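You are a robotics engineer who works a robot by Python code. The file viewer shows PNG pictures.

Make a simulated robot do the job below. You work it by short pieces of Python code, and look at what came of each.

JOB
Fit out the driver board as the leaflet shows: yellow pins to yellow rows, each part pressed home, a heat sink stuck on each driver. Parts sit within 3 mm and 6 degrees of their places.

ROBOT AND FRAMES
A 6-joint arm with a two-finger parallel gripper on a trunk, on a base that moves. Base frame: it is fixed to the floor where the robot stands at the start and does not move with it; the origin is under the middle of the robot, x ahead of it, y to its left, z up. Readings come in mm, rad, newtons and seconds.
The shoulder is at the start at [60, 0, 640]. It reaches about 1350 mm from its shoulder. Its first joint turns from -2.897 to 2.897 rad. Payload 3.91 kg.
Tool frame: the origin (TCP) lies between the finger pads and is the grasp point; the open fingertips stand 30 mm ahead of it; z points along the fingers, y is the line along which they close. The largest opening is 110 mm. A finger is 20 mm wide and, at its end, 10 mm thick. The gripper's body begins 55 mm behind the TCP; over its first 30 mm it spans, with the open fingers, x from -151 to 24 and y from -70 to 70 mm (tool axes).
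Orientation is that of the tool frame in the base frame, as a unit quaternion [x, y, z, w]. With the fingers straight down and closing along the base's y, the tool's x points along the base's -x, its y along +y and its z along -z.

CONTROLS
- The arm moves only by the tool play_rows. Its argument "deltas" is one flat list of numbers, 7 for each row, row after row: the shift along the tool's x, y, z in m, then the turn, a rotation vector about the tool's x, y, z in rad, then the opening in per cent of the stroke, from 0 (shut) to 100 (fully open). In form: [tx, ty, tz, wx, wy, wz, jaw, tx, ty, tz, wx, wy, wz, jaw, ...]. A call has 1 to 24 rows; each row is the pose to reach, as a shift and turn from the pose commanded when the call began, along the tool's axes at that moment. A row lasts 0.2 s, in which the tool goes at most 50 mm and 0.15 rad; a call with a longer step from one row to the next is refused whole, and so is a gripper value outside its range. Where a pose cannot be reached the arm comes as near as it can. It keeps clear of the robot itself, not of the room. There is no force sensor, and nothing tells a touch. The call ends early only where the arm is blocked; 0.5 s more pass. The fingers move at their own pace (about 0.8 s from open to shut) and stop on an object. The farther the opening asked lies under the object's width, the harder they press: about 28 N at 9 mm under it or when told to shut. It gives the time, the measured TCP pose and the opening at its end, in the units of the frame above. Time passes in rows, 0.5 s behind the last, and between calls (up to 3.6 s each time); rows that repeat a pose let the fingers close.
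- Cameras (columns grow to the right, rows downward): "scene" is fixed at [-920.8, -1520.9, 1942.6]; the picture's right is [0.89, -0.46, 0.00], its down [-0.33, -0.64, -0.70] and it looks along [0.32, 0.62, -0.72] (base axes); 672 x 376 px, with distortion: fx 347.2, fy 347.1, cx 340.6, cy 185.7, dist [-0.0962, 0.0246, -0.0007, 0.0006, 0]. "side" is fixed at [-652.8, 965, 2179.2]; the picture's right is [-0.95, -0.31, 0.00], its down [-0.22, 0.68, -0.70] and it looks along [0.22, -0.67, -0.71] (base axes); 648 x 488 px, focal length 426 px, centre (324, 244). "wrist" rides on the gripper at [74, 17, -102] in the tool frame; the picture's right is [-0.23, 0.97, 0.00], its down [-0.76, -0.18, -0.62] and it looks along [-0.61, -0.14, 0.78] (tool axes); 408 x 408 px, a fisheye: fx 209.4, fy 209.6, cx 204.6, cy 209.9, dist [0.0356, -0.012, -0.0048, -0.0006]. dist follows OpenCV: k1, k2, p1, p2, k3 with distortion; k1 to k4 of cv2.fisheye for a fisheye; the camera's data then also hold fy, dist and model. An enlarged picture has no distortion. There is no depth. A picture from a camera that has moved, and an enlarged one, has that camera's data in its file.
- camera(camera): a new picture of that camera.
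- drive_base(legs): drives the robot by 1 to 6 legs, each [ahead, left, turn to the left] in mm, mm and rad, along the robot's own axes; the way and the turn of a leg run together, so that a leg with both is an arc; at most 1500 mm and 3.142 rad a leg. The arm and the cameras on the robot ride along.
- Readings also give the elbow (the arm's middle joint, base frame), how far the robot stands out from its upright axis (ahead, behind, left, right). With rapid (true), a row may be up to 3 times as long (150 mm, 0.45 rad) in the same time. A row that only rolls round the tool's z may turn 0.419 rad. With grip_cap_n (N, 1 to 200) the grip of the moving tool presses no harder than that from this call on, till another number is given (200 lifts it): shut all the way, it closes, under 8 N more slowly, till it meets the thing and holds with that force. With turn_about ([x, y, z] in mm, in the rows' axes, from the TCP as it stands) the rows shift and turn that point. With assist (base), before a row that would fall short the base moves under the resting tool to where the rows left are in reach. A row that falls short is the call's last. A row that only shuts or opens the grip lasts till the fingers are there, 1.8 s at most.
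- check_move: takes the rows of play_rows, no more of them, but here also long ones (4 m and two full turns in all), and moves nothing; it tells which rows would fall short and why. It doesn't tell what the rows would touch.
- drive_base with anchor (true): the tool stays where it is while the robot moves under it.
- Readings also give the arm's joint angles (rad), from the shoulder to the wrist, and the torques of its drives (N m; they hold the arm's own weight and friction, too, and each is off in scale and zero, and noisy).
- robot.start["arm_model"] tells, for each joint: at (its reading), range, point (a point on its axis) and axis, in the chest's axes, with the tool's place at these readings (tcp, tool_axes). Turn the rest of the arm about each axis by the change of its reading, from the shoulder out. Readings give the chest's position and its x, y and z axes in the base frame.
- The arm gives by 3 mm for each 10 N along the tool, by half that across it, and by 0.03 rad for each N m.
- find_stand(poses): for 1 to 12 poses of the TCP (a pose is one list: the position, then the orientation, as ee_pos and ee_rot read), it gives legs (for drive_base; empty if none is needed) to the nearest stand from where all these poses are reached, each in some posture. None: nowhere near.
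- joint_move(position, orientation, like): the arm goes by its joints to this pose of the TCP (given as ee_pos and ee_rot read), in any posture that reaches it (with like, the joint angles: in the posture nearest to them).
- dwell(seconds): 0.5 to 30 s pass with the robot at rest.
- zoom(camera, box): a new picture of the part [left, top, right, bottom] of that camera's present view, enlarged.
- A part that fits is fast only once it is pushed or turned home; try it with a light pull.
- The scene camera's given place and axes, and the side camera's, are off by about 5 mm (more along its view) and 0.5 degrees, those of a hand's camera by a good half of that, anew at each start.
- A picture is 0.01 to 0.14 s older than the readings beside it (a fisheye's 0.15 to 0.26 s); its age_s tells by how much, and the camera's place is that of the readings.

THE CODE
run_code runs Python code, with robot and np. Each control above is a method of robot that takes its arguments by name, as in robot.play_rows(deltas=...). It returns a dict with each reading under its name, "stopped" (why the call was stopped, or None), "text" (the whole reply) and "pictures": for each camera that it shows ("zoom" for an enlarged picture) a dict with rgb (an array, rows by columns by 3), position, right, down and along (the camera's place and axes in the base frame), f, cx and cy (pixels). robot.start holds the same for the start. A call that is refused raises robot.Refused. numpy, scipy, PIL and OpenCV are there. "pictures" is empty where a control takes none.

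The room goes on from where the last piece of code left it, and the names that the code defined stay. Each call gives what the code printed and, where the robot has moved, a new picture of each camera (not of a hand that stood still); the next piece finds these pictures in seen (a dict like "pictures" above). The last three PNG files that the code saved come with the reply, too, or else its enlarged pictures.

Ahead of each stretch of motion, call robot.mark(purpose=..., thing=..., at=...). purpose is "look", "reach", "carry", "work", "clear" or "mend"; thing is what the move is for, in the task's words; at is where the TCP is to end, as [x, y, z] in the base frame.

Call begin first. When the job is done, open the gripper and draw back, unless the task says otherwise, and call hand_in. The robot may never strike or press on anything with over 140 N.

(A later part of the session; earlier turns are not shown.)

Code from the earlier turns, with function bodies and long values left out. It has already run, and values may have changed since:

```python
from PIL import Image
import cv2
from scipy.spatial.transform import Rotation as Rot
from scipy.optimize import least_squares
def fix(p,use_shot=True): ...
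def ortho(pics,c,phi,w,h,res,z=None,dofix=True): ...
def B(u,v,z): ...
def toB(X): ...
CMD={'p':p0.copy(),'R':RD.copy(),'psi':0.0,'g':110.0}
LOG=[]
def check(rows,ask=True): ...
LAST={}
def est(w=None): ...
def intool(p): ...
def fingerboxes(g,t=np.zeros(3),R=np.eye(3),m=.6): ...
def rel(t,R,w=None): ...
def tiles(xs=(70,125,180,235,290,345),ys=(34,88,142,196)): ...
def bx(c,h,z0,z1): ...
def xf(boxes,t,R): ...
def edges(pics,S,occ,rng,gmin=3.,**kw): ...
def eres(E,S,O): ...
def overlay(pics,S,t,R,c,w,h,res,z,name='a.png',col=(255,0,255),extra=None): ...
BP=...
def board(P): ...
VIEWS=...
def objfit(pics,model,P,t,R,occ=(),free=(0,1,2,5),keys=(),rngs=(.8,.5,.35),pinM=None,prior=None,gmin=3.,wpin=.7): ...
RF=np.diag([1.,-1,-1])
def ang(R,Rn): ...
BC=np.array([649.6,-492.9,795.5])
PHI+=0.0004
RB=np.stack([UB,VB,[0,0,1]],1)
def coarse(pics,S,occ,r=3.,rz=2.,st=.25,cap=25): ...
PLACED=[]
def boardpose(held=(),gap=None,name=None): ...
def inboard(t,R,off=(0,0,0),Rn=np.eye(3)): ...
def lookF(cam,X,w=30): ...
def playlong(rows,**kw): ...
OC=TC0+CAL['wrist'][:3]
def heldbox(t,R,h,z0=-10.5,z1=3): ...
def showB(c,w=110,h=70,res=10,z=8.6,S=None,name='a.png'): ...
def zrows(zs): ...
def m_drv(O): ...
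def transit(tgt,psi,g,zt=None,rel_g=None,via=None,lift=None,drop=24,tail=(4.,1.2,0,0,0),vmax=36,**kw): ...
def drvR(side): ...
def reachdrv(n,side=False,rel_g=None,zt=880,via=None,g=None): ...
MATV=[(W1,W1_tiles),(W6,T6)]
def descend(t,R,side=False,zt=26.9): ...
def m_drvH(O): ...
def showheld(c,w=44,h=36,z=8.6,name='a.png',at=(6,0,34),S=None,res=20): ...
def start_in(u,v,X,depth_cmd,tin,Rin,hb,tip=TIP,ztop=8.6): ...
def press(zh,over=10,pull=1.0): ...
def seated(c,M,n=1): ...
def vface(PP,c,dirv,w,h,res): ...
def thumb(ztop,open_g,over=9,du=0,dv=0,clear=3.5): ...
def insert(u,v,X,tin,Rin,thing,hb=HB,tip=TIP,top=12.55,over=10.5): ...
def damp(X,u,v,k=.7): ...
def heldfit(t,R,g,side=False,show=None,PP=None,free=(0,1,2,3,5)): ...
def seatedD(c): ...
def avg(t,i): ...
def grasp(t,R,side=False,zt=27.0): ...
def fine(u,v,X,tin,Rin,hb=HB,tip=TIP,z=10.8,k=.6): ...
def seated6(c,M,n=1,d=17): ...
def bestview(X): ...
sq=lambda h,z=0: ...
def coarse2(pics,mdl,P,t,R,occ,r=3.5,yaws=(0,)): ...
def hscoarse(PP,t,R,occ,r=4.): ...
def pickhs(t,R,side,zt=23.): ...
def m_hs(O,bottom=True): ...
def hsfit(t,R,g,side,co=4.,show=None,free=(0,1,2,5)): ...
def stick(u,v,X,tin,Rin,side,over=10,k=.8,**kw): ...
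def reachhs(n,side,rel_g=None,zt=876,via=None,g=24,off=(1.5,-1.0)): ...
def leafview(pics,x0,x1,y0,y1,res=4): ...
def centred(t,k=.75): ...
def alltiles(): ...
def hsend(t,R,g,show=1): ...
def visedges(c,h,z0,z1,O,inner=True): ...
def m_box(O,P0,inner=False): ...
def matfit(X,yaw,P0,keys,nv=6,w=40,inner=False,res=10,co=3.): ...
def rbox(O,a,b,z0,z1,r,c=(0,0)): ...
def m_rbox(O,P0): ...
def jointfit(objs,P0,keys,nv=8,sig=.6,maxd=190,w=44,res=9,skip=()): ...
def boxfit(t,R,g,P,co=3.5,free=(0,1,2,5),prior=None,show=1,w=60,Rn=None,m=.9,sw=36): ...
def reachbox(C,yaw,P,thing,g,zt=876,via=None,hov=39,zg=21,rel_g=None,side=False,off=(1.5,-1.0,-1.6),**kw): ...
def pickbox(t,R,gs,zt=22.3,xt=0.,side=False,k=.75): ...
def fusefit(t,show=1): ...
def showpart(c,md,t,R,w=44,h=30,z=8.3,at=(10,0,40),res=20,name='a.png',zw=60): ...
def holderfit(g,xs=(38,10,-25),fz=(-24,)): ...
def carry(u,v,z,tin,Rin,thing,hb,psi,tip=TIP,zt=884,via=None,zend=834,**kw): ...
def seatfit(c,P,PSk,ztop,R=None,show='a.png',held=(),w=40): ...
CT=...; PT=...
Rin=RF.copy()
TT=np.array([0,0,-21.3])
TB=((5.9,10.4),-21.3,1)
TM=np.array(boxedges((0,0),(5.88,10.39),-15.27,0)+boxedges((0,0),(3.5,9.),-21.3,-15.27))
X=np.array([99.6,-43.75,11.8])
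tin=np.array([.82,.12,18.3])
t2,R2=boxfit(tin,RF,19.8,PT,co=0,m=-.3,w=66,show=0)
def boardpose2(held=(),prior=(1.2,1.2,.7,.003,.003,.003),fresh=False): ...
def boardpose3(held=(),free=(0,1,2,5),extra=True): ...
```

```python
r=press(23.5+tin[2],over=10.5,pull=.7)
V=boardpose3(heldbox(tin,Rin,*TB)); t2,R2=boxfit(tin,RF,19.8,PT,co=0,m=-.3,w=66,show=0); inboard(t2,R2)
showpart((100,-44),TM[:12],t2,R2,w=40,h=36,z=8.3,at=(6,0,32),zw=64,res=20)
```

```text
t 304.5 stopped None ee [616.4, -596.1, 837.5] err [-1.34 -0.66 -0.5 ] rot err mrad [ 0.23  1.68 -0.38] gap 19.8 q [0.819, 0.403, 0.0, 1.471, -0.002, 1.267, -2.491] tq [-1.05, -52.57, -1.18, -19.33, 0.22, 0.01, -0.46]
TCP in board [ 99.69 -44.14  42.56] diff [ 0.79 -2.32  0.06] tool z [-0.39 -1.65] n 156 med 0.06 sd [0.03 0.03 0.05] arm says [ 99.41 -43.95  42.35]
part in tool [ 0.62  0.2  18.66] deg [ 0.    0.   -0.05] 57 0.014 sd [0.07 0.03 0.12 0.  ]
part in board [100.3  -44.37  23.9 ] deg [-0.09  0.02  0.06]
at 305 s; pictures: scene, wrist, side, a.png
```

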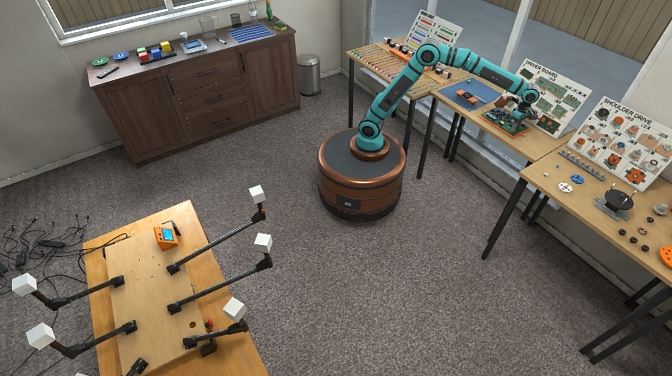

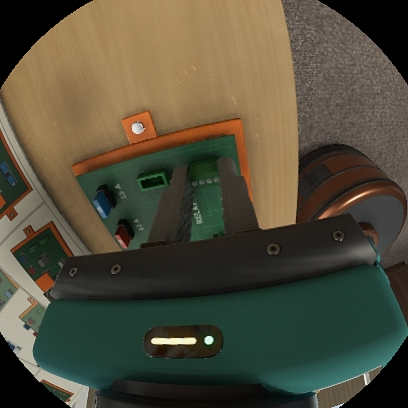

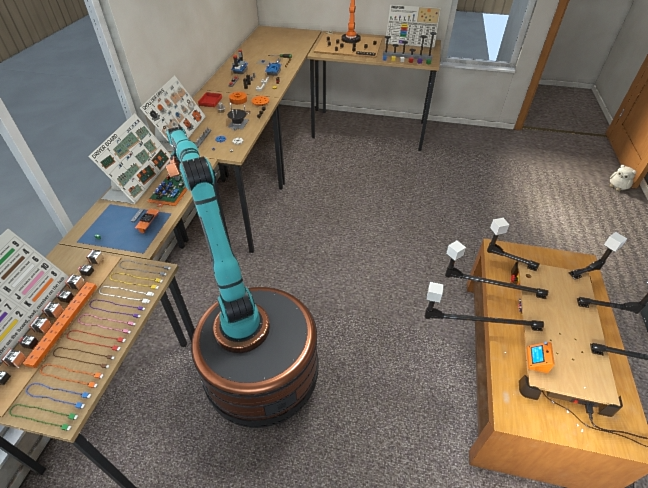

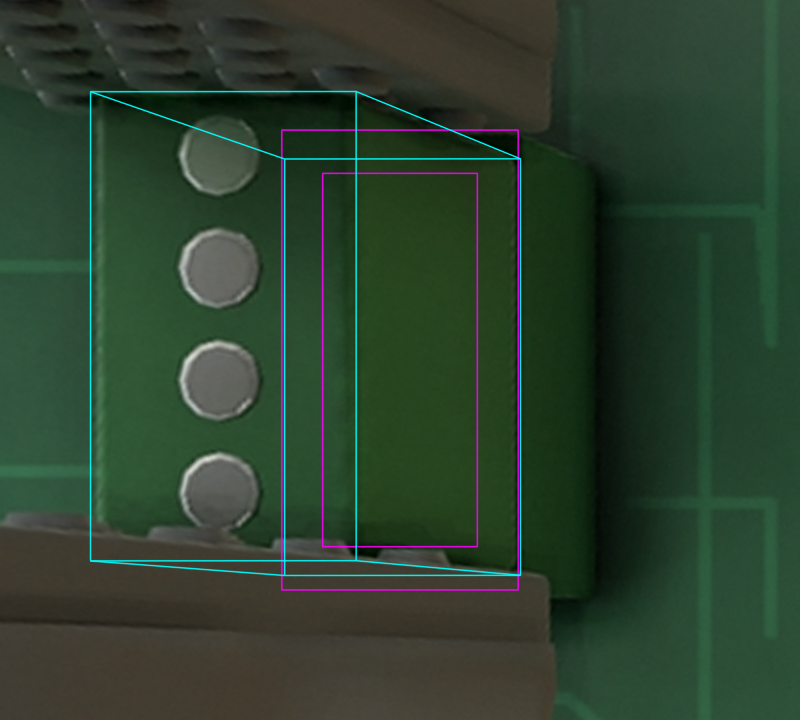

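```python
PLACED.append(bx((100,-44),(6.1,10.6),8.3,24.2))
def reachbox(C,yaw,P,thing,g,zt=876,via=None,hov=39,zg=21,rel_g=None,side=False,off=(1.5,-1.0,-1.6),vmax=36,**kw):
    P_=np.array(C)+off; ps=PHI+np.radians(yaw+(0 if side else 90))
    rows=transit(P_+[0,0,hov],ps,g,zt=zt,via=via,rel_g=rel_g,tail=(4,1.2,0,0),vmax=vmax); c=check(rows,False); assert c>8 and len(rows)<=24 and np.allclose(rows[-1],rows[-2])
    robot.mark(purpose='reach',thing=thing,at=[float(x) for x in np.array(C)+[0,0,zg]])
    r=playlong(rows); return boxfit([0,0,hov+.2],drvR(side),r['finger_gap'],P,Rn=drvR(side),**kw)
CT[1][2]=CT[0][2]
t,R=reachbox(CT[1],0.1,PT,'terminal block',31,rel_g=29,zt=884,hov=38,zg=19,w=60,sw=40,vmax=43)
print(rel(CT[1],RB)[0])
```

```text
rows 23 max step 38.9 mm 0.000 rad leaflet {'body': 68, 'box': 88, 'cam': 94, 'wrist': 81}
t 309.5 stopped None ee [772.3, -53.7, 841.8] err [-2.64  2.47  2.66] rot err mrad [ 0.23 -6.92 -5.53] gap 30.7 q [0.079, 0.236, 0.0, 1.707, 0.002, 1.19, -1.747] tq [-0.11, -42.5, -0.67, -18.33, -0.04, -0.09, -0.54]
part in tool [-0.23  0.68 37.64] deg [ 0.    0.   -0.03] 78 0.017 sd [0.06 0.02 0.11 0.  ]
[-0.48  0.41 36.19]
at 310 s; pictures: scene, wrist, side, a.png
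```

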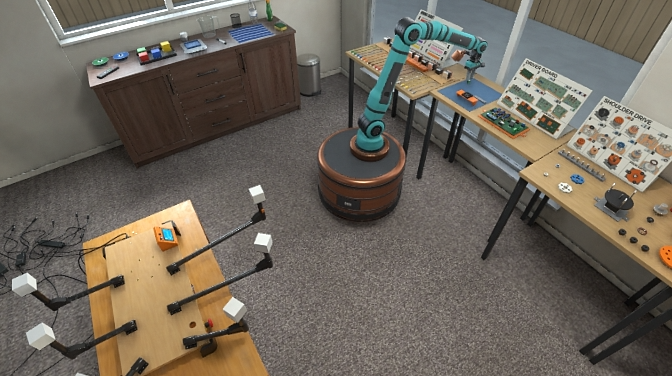

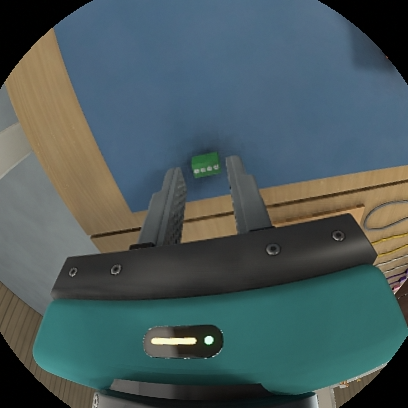

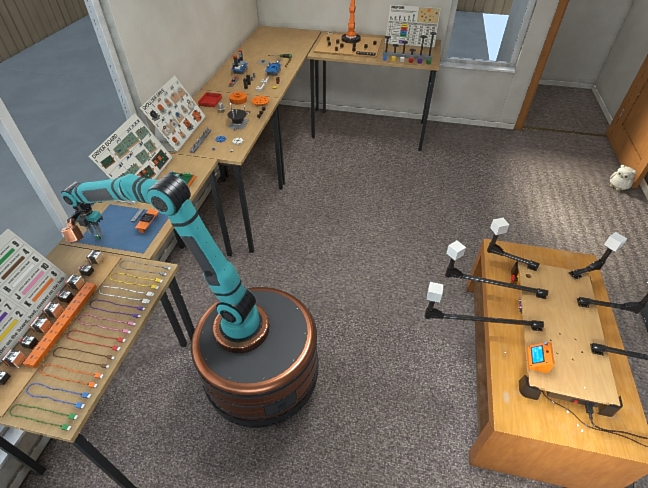

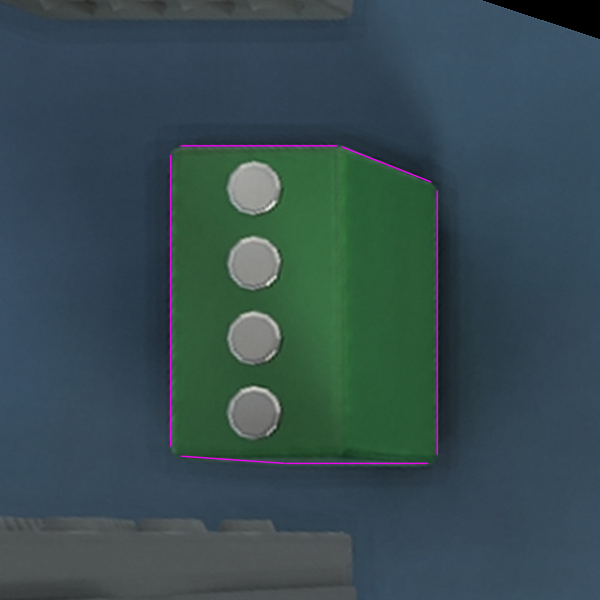

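```python
r=pickbox(np.array([0,.72,37.2]),R,[25.5,22,18.5,8],zt=20,xt=0)
tin,Rin=boxfit([0,0,19.5],RF,r['finger_gap'],PT,co=2.,m=-.3,w=66,sw=40); print(rel(CT[1],RB)[0])
```

```text
t 311.9 stopped None ee [772.4, -55.0, 824.6] err [-2.    1.22  2.66] rot err mrad [ 1.3  -2.37 -3.23] gap 19.9 q [0.077, 0.244, 0.0, 1.728, 0.003, 1.164, -1.747] tq [1.54, -43.31, -1.36, -18.17, -0.02, 0.0, -0.63]
part in tool [ 0.63  0.32 18.4 ] deg [ 0.    0.   -0.19] 57 0.021 sd [0.07 0.03 0.13 0.  ]
[-0.48 -1.14 20.13]
at 312 s; pictures: scene, wrist, side, a.png
```

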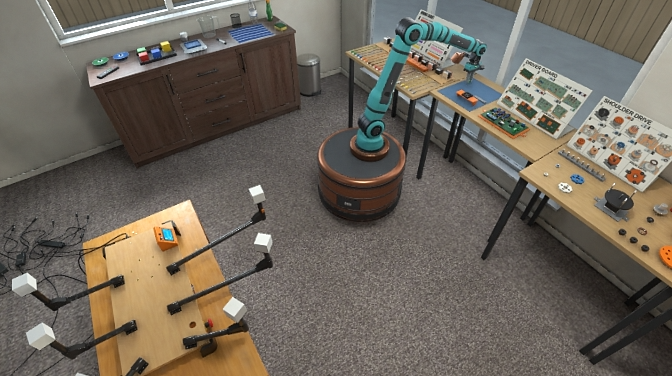

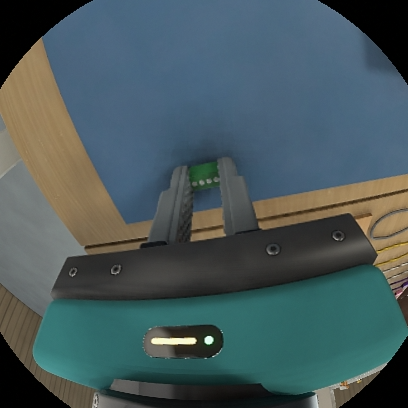

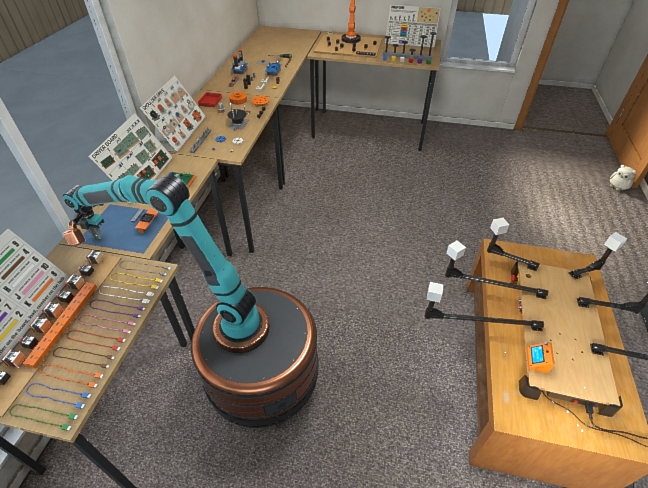

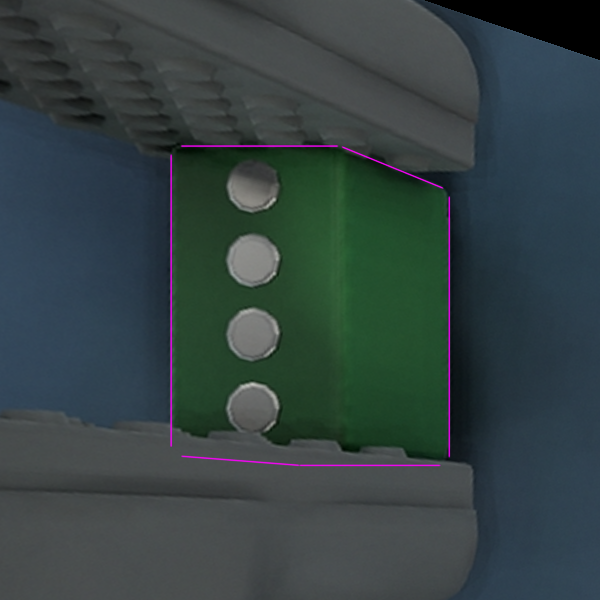

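```python
boardpose0=boardpose; boardpose=lambda held=(),**k: boardpose3(held)
tin=np.array([.6,.1,18.5]); Rin=RF.copy(); DIFF=np.array([0.55,-2.25,1.3]); ps=PHI+np.radians(90.0)
X,a=carry(100,-2,11.5,tin,Rin,'terminal block',TB,ps,tip=TT,zt=890,zend=837,lift=14,vmax=41)
t2,R2=boxfit(tin,RF,19.8,PT,co=0,m=-.3,w=66,show=0); inboard(t2,R2,TT)
showpart((100,-2),TM,tin,Rin,w=40,h=36,z=8.3,at=(6,0,36),zw=64,res=20)
```

```text
rows 24 max step 36.5 mm 0.000 rad leaflet {'body': 58, 'box': 77, 'cam': 86, 'wrist': 79}
t 316.8 stopped None ee [657.4, -590.8, 847.2] err [-2.3   0.43  1.7 ] rot err mrad [-0.52  1.28  1.06] gap 19.9 q [0.78, 0.442, 0.0, 1.395, 0.0, 1.304, -2.45] tq [0.69, -54.22, -1.18, -19.1, -0.11, -0.02, -0.46]
TCP in board [97.73 -3.49 49.4 ] diff [-1.12 -3.84 -0.6 ] tool z [ 0.39 -1.32] n 68 med 0.052 sd [0.02 0.02 0.05] arm says [98.49 -3.4  51.1 ]
part in board [98.34 -3.64  9.6 ] deg [-0.08 -0.02 -0.09]
part in tool [ 0.81  0.36 18.13] deg [ 0.    0.   -0.14] 55 0.011 sd [0.07 0.03 0.13 0.  ]
part in board [98.55 -3.9   9.97] deg [-0.08 -0.02  0.05]
at 317 s; pictures: scene, wrist, side, a.png
```

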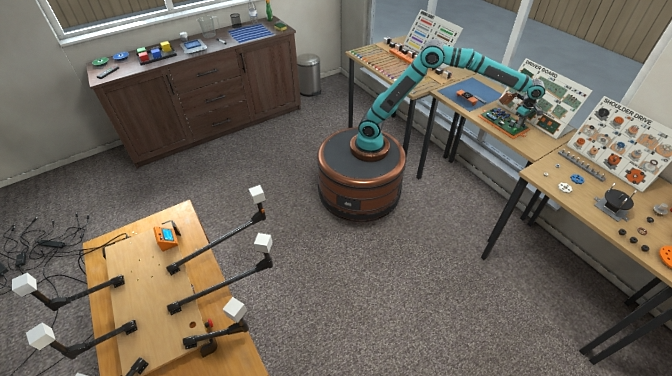

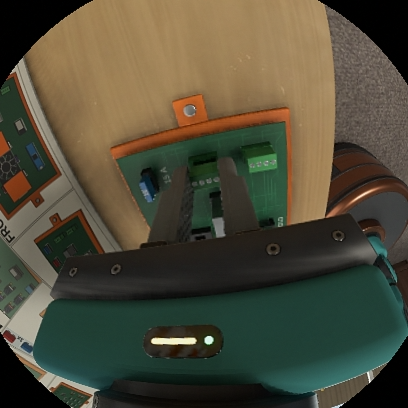

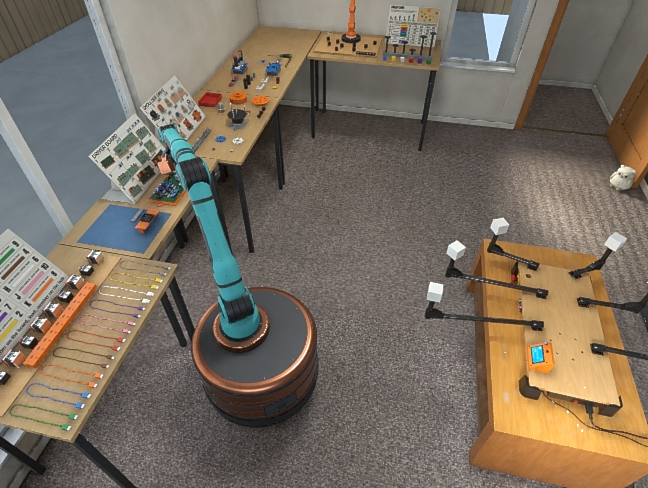

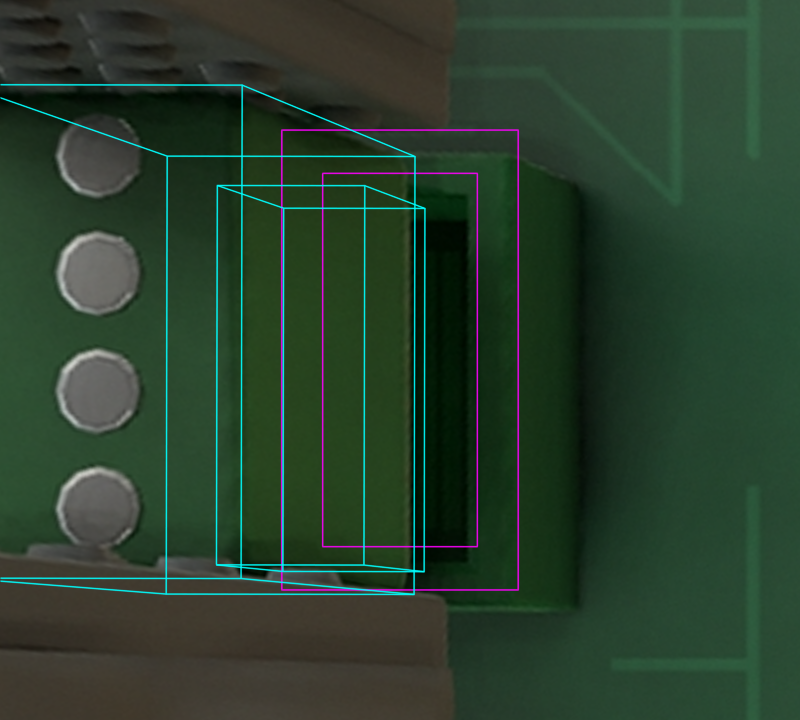

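```python
def boardpose4(held=(),dz=.5,r=2.5,freez=True):
    gap=LAST['r']['finger_gap']; pics=[intool(q) for q in tiles(xs=(96,150,204,258,312),ys=(88,142,196))+tiles(xs=(123,177,231,285),ys=(115,169,223))]
    t0,R0=rel(BC+[1.1,.4,-.2],RB); S,Bx,N=board(BP); O=R0.T@(OC-t0); ex=[]
    for c,h in(((100,-2),(5.95,11.5)),((100,-44),(5.95,11.5)),((54,46),(11,3.85)),((94,46),(11,3.85)),((56,-8),(12.4,8.95)),((23,20),(6,11.75)),((-105,20),(6,11.75))):
        ex+=[e for e in visedges(c,h,0,8.4,O,False) if min(e[0][2],e[1][2])<1]
    S=np.vstack([S,ex]); c=np.r_[toB(CMD['p'])[:2],0]; S2=S-c; Bx2=[(b-c,Q,h) for b,Q,h in Bx]
    occ=fingerboxes(gap,m=1.)+list(held)+xf(PLACED,t0,R0); t0=t0+R0@c+[0,0,dz]
    t=t0+coarse(pics,S2@R0.T+t0,occ+xf(Bx2,t0,R0),r=r,rz=.01)
    t,R,i=objfit(pics,lambda P:(S2,Bx2),{},t,R0,occ,free=(0,1,5),rngs=(.9,.6))
    if freez: t,R,i=objfit(pics,lambda P:(S2,Bx2),{},t,R,occ,free=(0,1,2,5),rngs=(.5,.4))
    VIEWS['now']=V=dict(pics=pics,t=t-R@c,R=R,occ=occ); tb=-R.T@V['t']; cb=toB(CMD['p'])-[0,0,BC[2]]
    print('TCP in board',tb,'diff',tb-cb,'tool z',R.T[:2,2]*1000,'n',i['n'],'med',round(i['med'],3),'sd',i['sd'][:3],'arm says',-R0.T@t0+c-[0,0,dz]); return V
for fz in(False,True):
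    V=boardpose4(heldbox(tin,Rin,*TB),freez=fz); X,a=inboard(tin,Rin,TT)
showpart((100,-2),TM,tin,Rin,w=40,h=36,z=8.3,at=(6,0,36),zw=64,res=20); showB((95,0),60,150,7,8.3,name='b.png')
```

```text
TCP in board [99.14 -2.77 51.59] diff [ 0.29 -3.12  1.59] tool z [ 0.39 -1.32] n 204 med 0.069 sd [0.01 0.01 0.  ] arm says [98.48 -3.4  51.1 ]
part in board [99.76 -2.92 11.79] deg [-0.08 -0.02 -0.14]
TCP in board [99.04 -2.74 51.37] diff [ 0.19 -3.09  1.37] tool z [ 0.39 -1.32] n 192 med 0.059 sd [0.02 0.01 0.03] arm says [98.48 -3.4  51.1 ]
part in board [99.65 -2.9  11.57] deg [-0.08 -0.02 -0.18]
at 317 s; pictures: a.png, b.png
```

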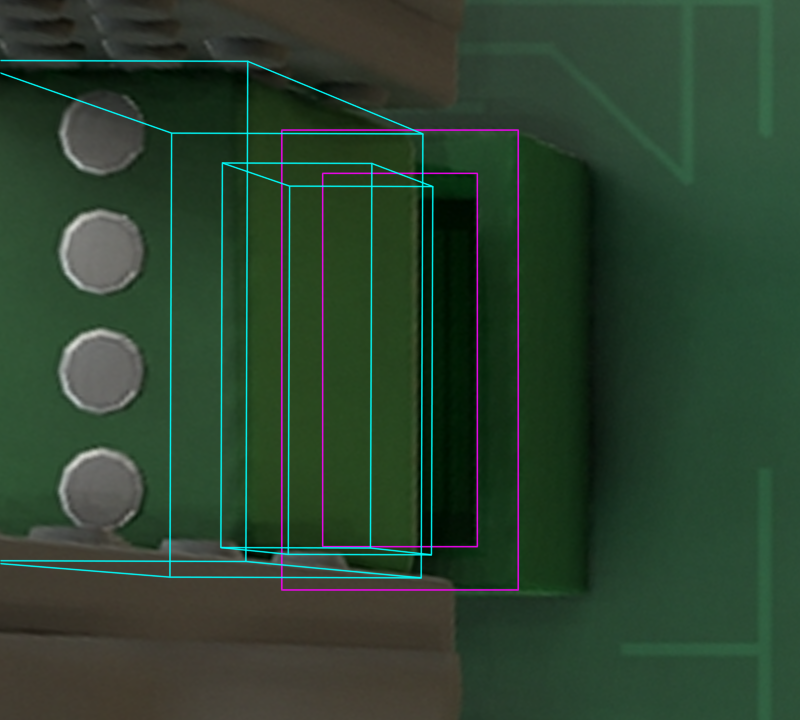

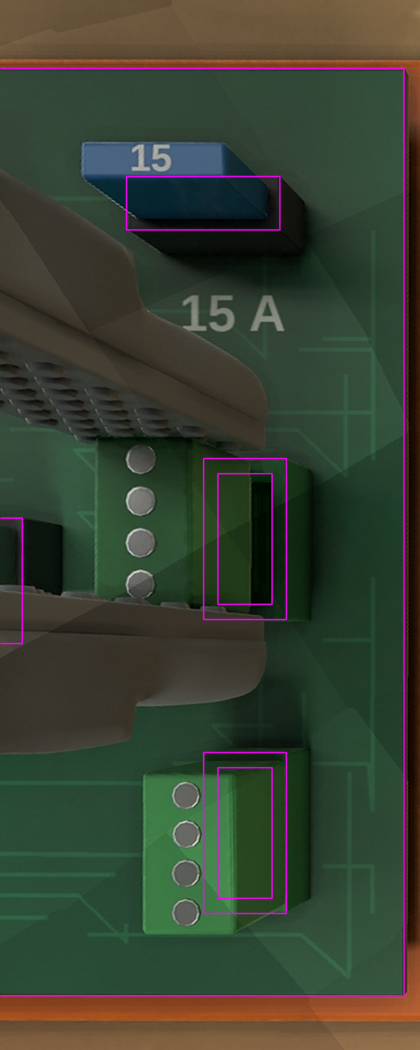

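```python
boardpose=lambda held=(),**k: boardpose4(held)
X=np.array([99.75,-2.9,11.65])
ok=insert(100,-2,np.r_[damp(X,100,-2,.72)],tin,Rin,'terminal block',hb=TB,tip=TT,top=23.5,over=10.5)
t2,R2=boxfit(tin,RF,19.8,PT,co=0,m=-.3,w=66,show=0); inboard(t2,R2)
showpart((100,-2),TM[:12],t2,R2,w=40,h=36,z=8.3,at=(6,0,32),zw=64,res=20)
```

```text
t 318.5 stopped None ee [658.4, -591.1, 843.1] err [-1.96  0.25  8.15] rot err mrad [-4.78  0.74 -0.43] gap 19.9 q [0.778, 0.447, 0.0, 1.398, -0.003, 1.293, -2.447] tq [-1.57, -44.18, -0.98, -13.89, 0.55, 0.15, -0.47]
TCP in board [99.63 -1.47 46.72] diff [ 0.6  -2.46  7.27] tool z [ 4.69 -1.21] n 190 med 0.049 sd [0.02 0.01 0.03] arm says [100.15  -0.28  46.98]
part in board [100.42  -1.62   6.92] deg [-0.07 -0.27 -0.2 ]
t 320.6 stopped None ee [659.1, -591.1, 839.2] err [-1.26  0.25  1.  ] rot err mrad [-2.17  0.06  0.22] gap 19.9 q [0.78, 0.445, 0.0, 1.403, -0.002, 1.286, -2.449] tq [-0.5, -56.39, -0.99, -18.61, 0.4, 0.59, -0.63]
TCP in board [99.79 -1.56 42.85] diff [ 0.76 -2.56  0.15] tool z [ 2.16 -0.28] n 154 med 0.035 sd [0.02 0.01 0.03] arm says [99.23 -1.78 42.68]
part in board [100.43  -1.67  24.36] deg [-0.02 -0.12 -0.17]
part in tool [ 0.38  0.18 18.84] deg [ 0.    0.   -0.06] 57 0.01 sd [0.07 0.03 0.12 0.  ]
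part in board [100.21  -1.74  24.01] deg [-0.02 -0.12 -0.11]
at 321 s; pictures: scene, wrist, side, a.png
```

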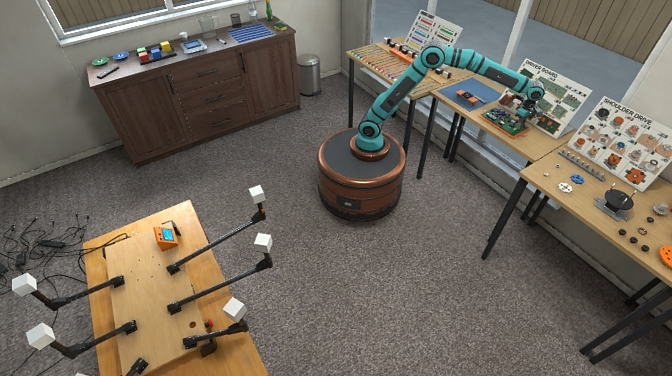

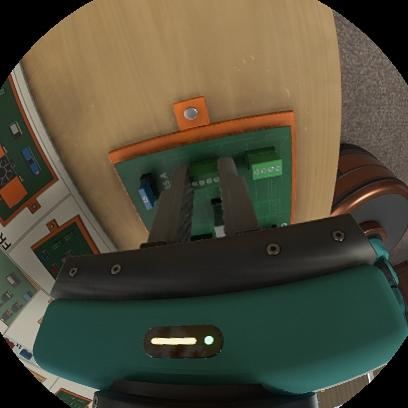

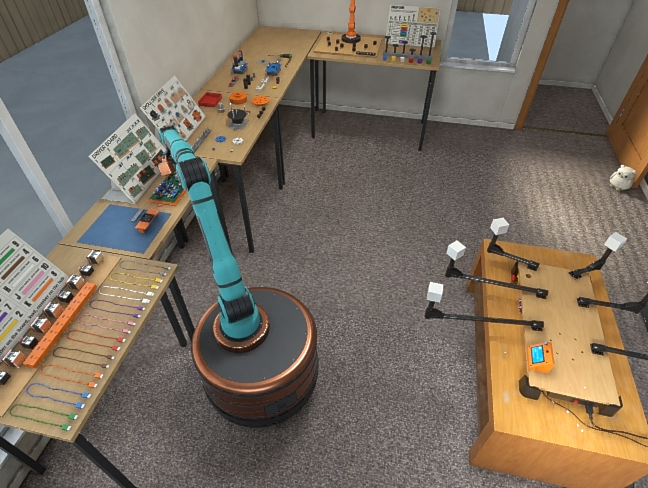

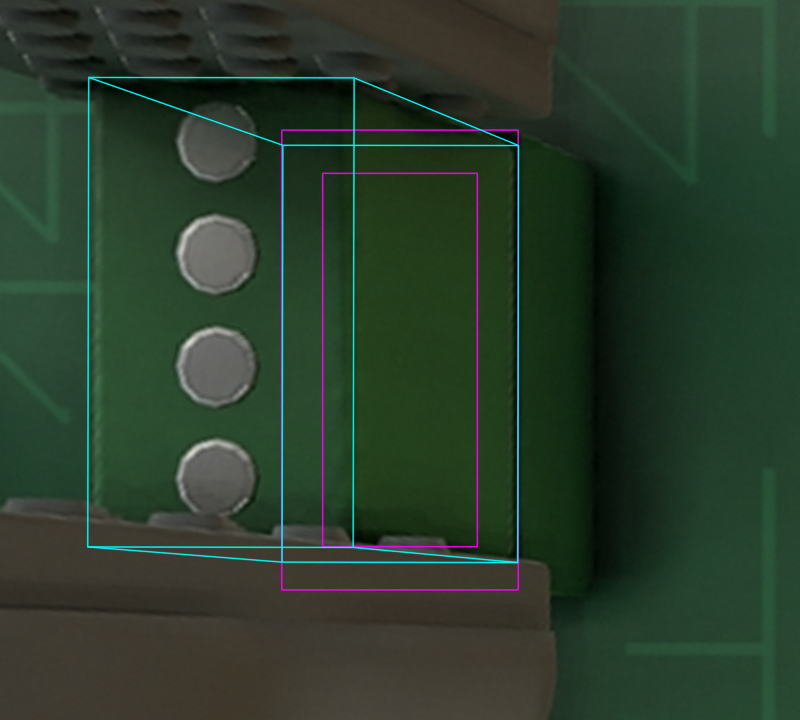

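```python
PLACED.append(bx((100,-2),(6.1,10.6),8.3,24.2))
Xf=B(-281,-14,817.5); ims=[]; FV=[]
for w_,tl in MATV:
    pics=[fix(q) for q in tl]; im=ortho(pics,Xf,PHI,190,100,3,dofix=False); cov=(im.sum(2)>0).mean(); c=toB(np.array(pics[0]['position']))
    print(len(FV),np.round(c),round(cov,2)); FV.append(pics); cv2.putText(im,str(len(FV)-1),(5,25),0,.8,(255,255,255),2); ims.append(im)
while len(ims)%3: ims.append(ims[0]*0)
Image.fromarray(np.vstack([np.hstack(ims[k:k+3]) for k in range(0,len(ims),3)])).save('a.png')
a_=lookF('side',Xf-[0,0,12],60); b_=lookF('scene',Xf-[0,0,12],40)
Image.fromarray(a_['rgb']).resize((1296,976),Image.LANCZOS).save('b.png'); Image.fromarray(b_['rgb']).resize((1344,752),Image.LANCZOS).save('c.png')
```

```text
0 [-259.  148.  958.] 0.29
1 [-335.  -29.  937.] 0.42
2 [-346.   87.  934.] 0.33
3 [-322.  142.  934.] 0.19
4 [-334.    5.  934.] 0.39
5 [-240.  134.  935.] 0.0
6 [-234.   78.  934.] 0.04
7 [-230.   46.  932.] 0.32
8 [-276.   86.  934.] 0.12
9 [-338.   20.  934.] 0.73
10 [-252.  116.  935.] 0.7
11 [-301.   75.  933.] 0.57
12 [-349.   47.  934.] 0.37
13 [-350.   46.  917.] 0.32
14 [-144.   53.  943.] 0.6
15 [-193.   56.  943.] 0.86
16 [-220.   99.  950.] 0.93
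17 [-305.   13.  942.] 0.62
at 321 s; pictures: a.png, b.png, c.png
```

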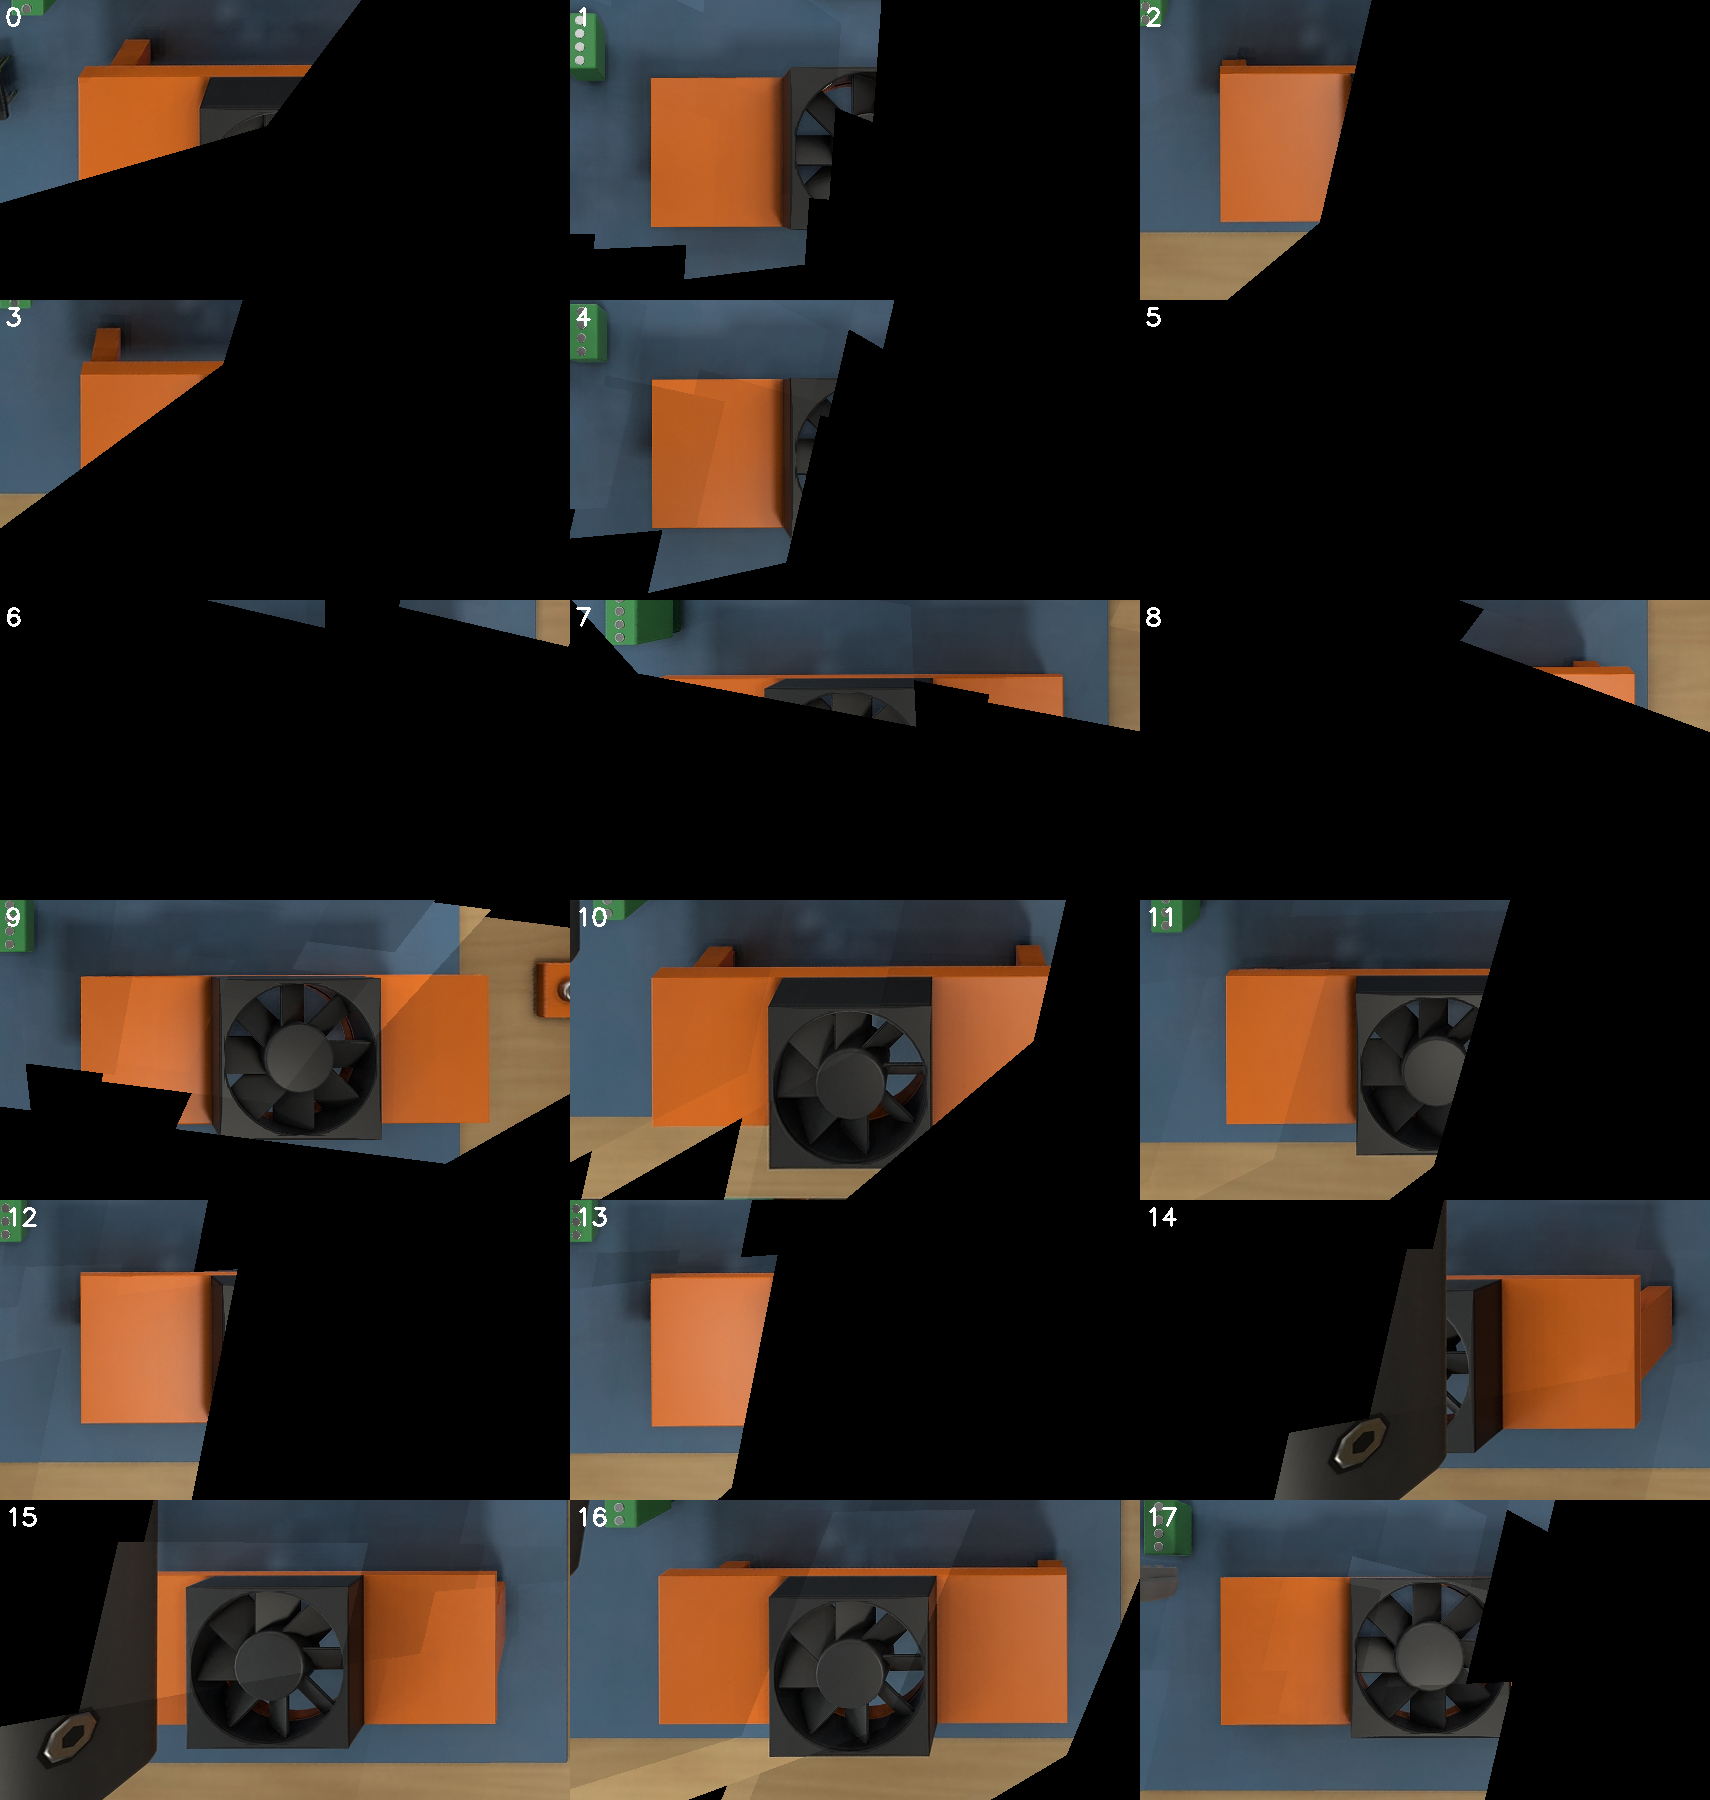

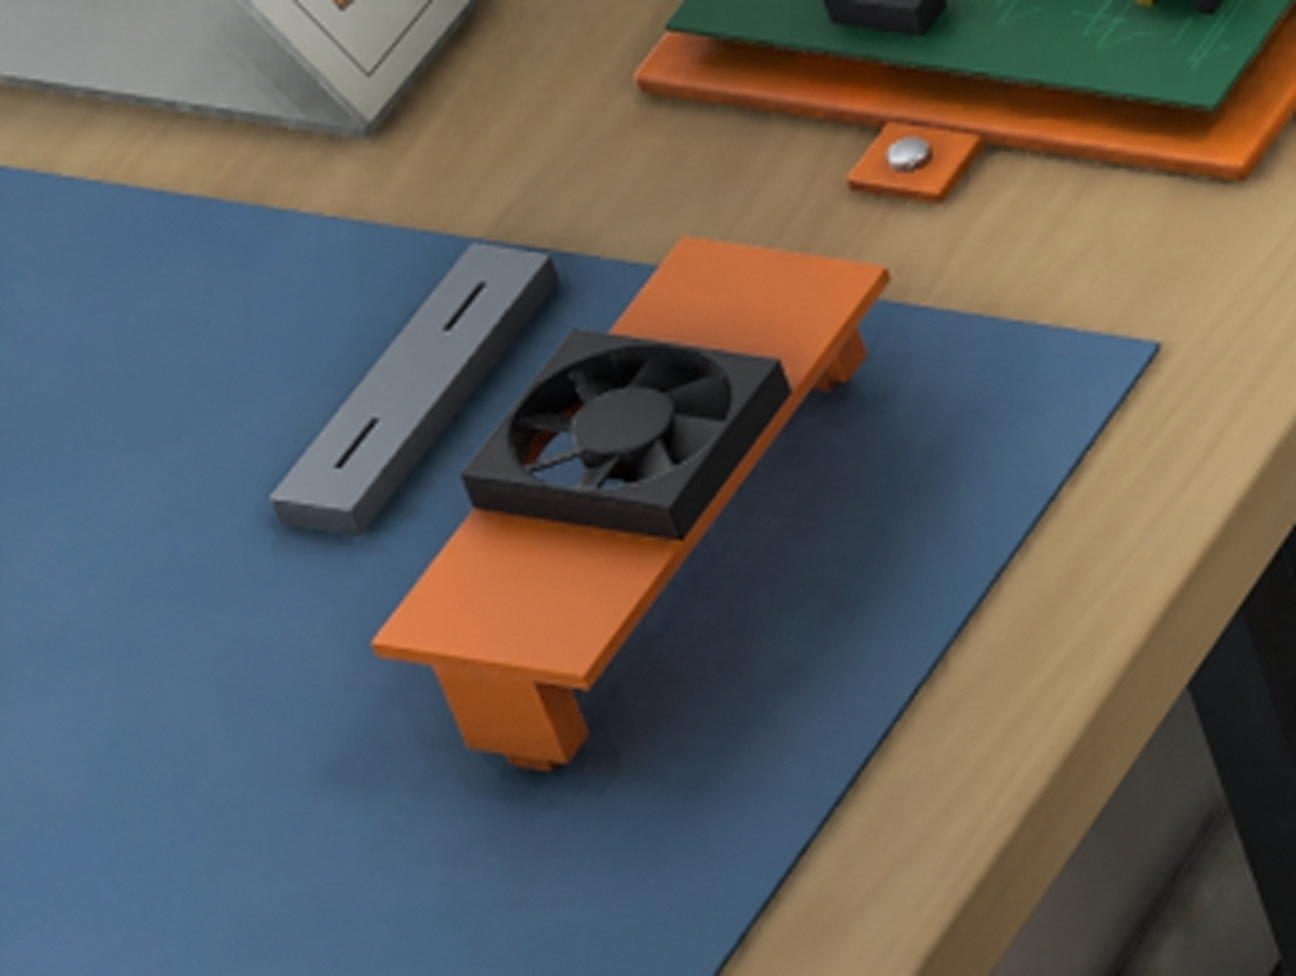

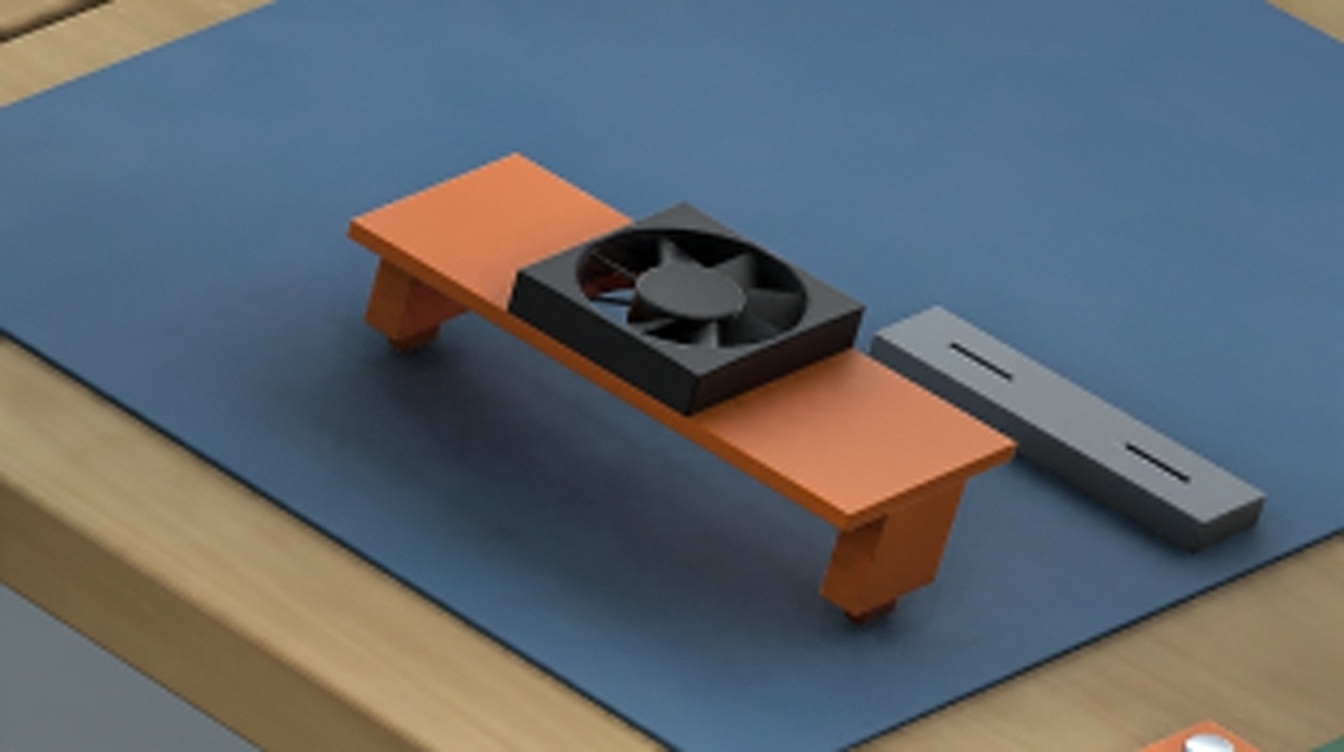

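```python
PB0=dict(a=68.,b=25.,t=3.4,f=25.,fh=10.,lu=64.,la=4.,lb=11.,lh=30.)
def bparts(P): return [((0,0),(P['a'],P['b']),-P['t'],0),((0,0),(P['f'],P['f']),0,P['fh'])]+[((s*P['lu'],0),(P['la'],P['lb']),-P['lh'],-P['t']) for s in(-1,1)]
def m_br(O,P0,legs=True):
    U=[]
    for k,(c,h,z0,z1) in enumerate(bparts(P0)[:4 if legs else 2]):
        u=rbox(O,h[0],h[1],z0,z1,0,c)
        if k>=2: u=u[~(u[:,:,2]>0).all(1)]
        U.append(u)
    def f(P):
        S=[];Bx=[]
        for k,(c,h,z0,z1) in enumerate(bparts(P)):
            if k<len(U): S.append(np.array([c[0],c[1],(z0+z1)/2])+U[k]*[h[0],h[1],(z1-z0)/2])
            Bx.append(bx(c,(h[0]-.15,h[1]-.15),z0+.15,z1-.15))
        return np.vstack(S),Bx
    return f
D=[]; X0=B(-281,-14.3,817.5)
for j in(0,1,2,3,4,9,10,11,14,15,16,17):
    pics=FV[j]; tt,RR=est(MATV[j][0]); occ=xf(fingerboxes(30,m=6),tt,RR); O=RB.T@(np.array(pics[0]['position'])-X0); md=m_br(O,PB0,False)
    t,R=coarse2(pics,md,PB0,X0,RB,occ+xf(md(PB0)[1],X0,RB),r=2.5); t,R,i=objfit(pics,md,PB0,t,R,occ,free=(0,1,5),rngs=(1.2,.8)); D.append(dict(j=j,pics=pics,md=m_br(O,PB0),t=t,R=R,occ=occ))
P=dict(PB0); C=X0.copy(); keys=list(PB0)
for rng in(1.6,1.,.6,.4):
    for d in D: S,Bx=d['md'](P); d['E']=edges(d['pics'],S@d['R'].T+d['t'],d['occ']+xf(Bx,d['t'],d['R']),rng,step=1.2,gmin=3.)
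    def un(y):
        Q=dict(zip(keys,y)); y=y[len(keys):]; return Q,C+y[:3],[(d['t']+x[:3],Rot.from_rotvec(x[3:]).as_matrix()@d['R']) for d,x in zip(D,y[3:].reshape(-1,6))]
    def f(y):
        Q,Cc,TR=un(y); out=[]
        for d,(t,R) in zip(D,TR): out+=[eres(d['E'],d['md'](Q)[0]@R.T+t,np.array(d['pics'][0]['position']))*d['E'][:,5]*.5,(t-Cc)/.7*.04,Rot.from_matrix(R@RB.T).as_rotvec()/[.003,.003,.02]*.04]
        return np.concatenate(out)
    sol=least_squares(f,np.r_[[P[k] for k in keys],np.zeros(3+6*len(D))],loss='cauchy',f_scale=max(.06,rng*.12),x_scale='jac',max_nfev=20); P,C,TR=un(sol.x)
    for d,(t,R) in zip(D,TR): d['t'],d['R']=t,R
print({k:round(float(v),2) for k,v in P.items()},toB(C),np.median(np.abs(sol.fun)))
for d in D: print(d['j'],np.round(toB(d['t']),1),ang(d['R'],RB),len(d['E']))
PBr=dict(P); CB=C.copy()
ims=[overlay(d['pics'],d['md'](P)[0],d['t'],d['R'],(0,0),170,90,5,0,None) for d in D if d['j'] in(0,3,10,14,15,16)]
Image.fromarray(np.vstack([np.hstack(ims[k:k+2]) for k in(0,2,4)])).save('a.png')
```

```text
{'a': 68.97, 'b': 24.94, 't': 4.16, 'f': 24.97, 'fh': 9.9, 'lu': 64.01, 'la': 4.92, 'lb': 11.76, 'lh': 29.06} [-280.15  -14.68  816.59] 0.009586823637059486
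0 [-280.6  -14.1  818. ] [-0.18  0.02  0.41] 56
1 [-280.   -14.7  817. ] [0.35 0.01 0.07] 58
2 [-280.3  -13.8  816.7] [-0.06 -0.13  0.23] 35
3 [-280.3  -14.5  816.9] [-0.09 -0.07  0.23] 38
4 [-279.7  -15.3  816.9] [-0.06 -0.17  0.12] 52
9 [-280.1  -14.5  815.9] [0.1  0.13 0.21] 104
10 [-280.2  -15.1  817. ] [ 0.02 -0.14  0.23] 126
11 [-278.8  -14.8  816.2] [0.03 0.01 0.19] 76
14 [-281.1  -16.5  814.8] [-3.68 -0.42  1.62] 73
15 [-279.9  -14.3  817. ] [ 0.04 -0.11  0.13] 126
16 [-279.1  -15.4  815.8] [ 0.06 -0.12  0.16] 149
17 [-280.8  -14.6  816. ] [-0.26  0.06  0.18] 76
at 321 s; pictures: a.png
```

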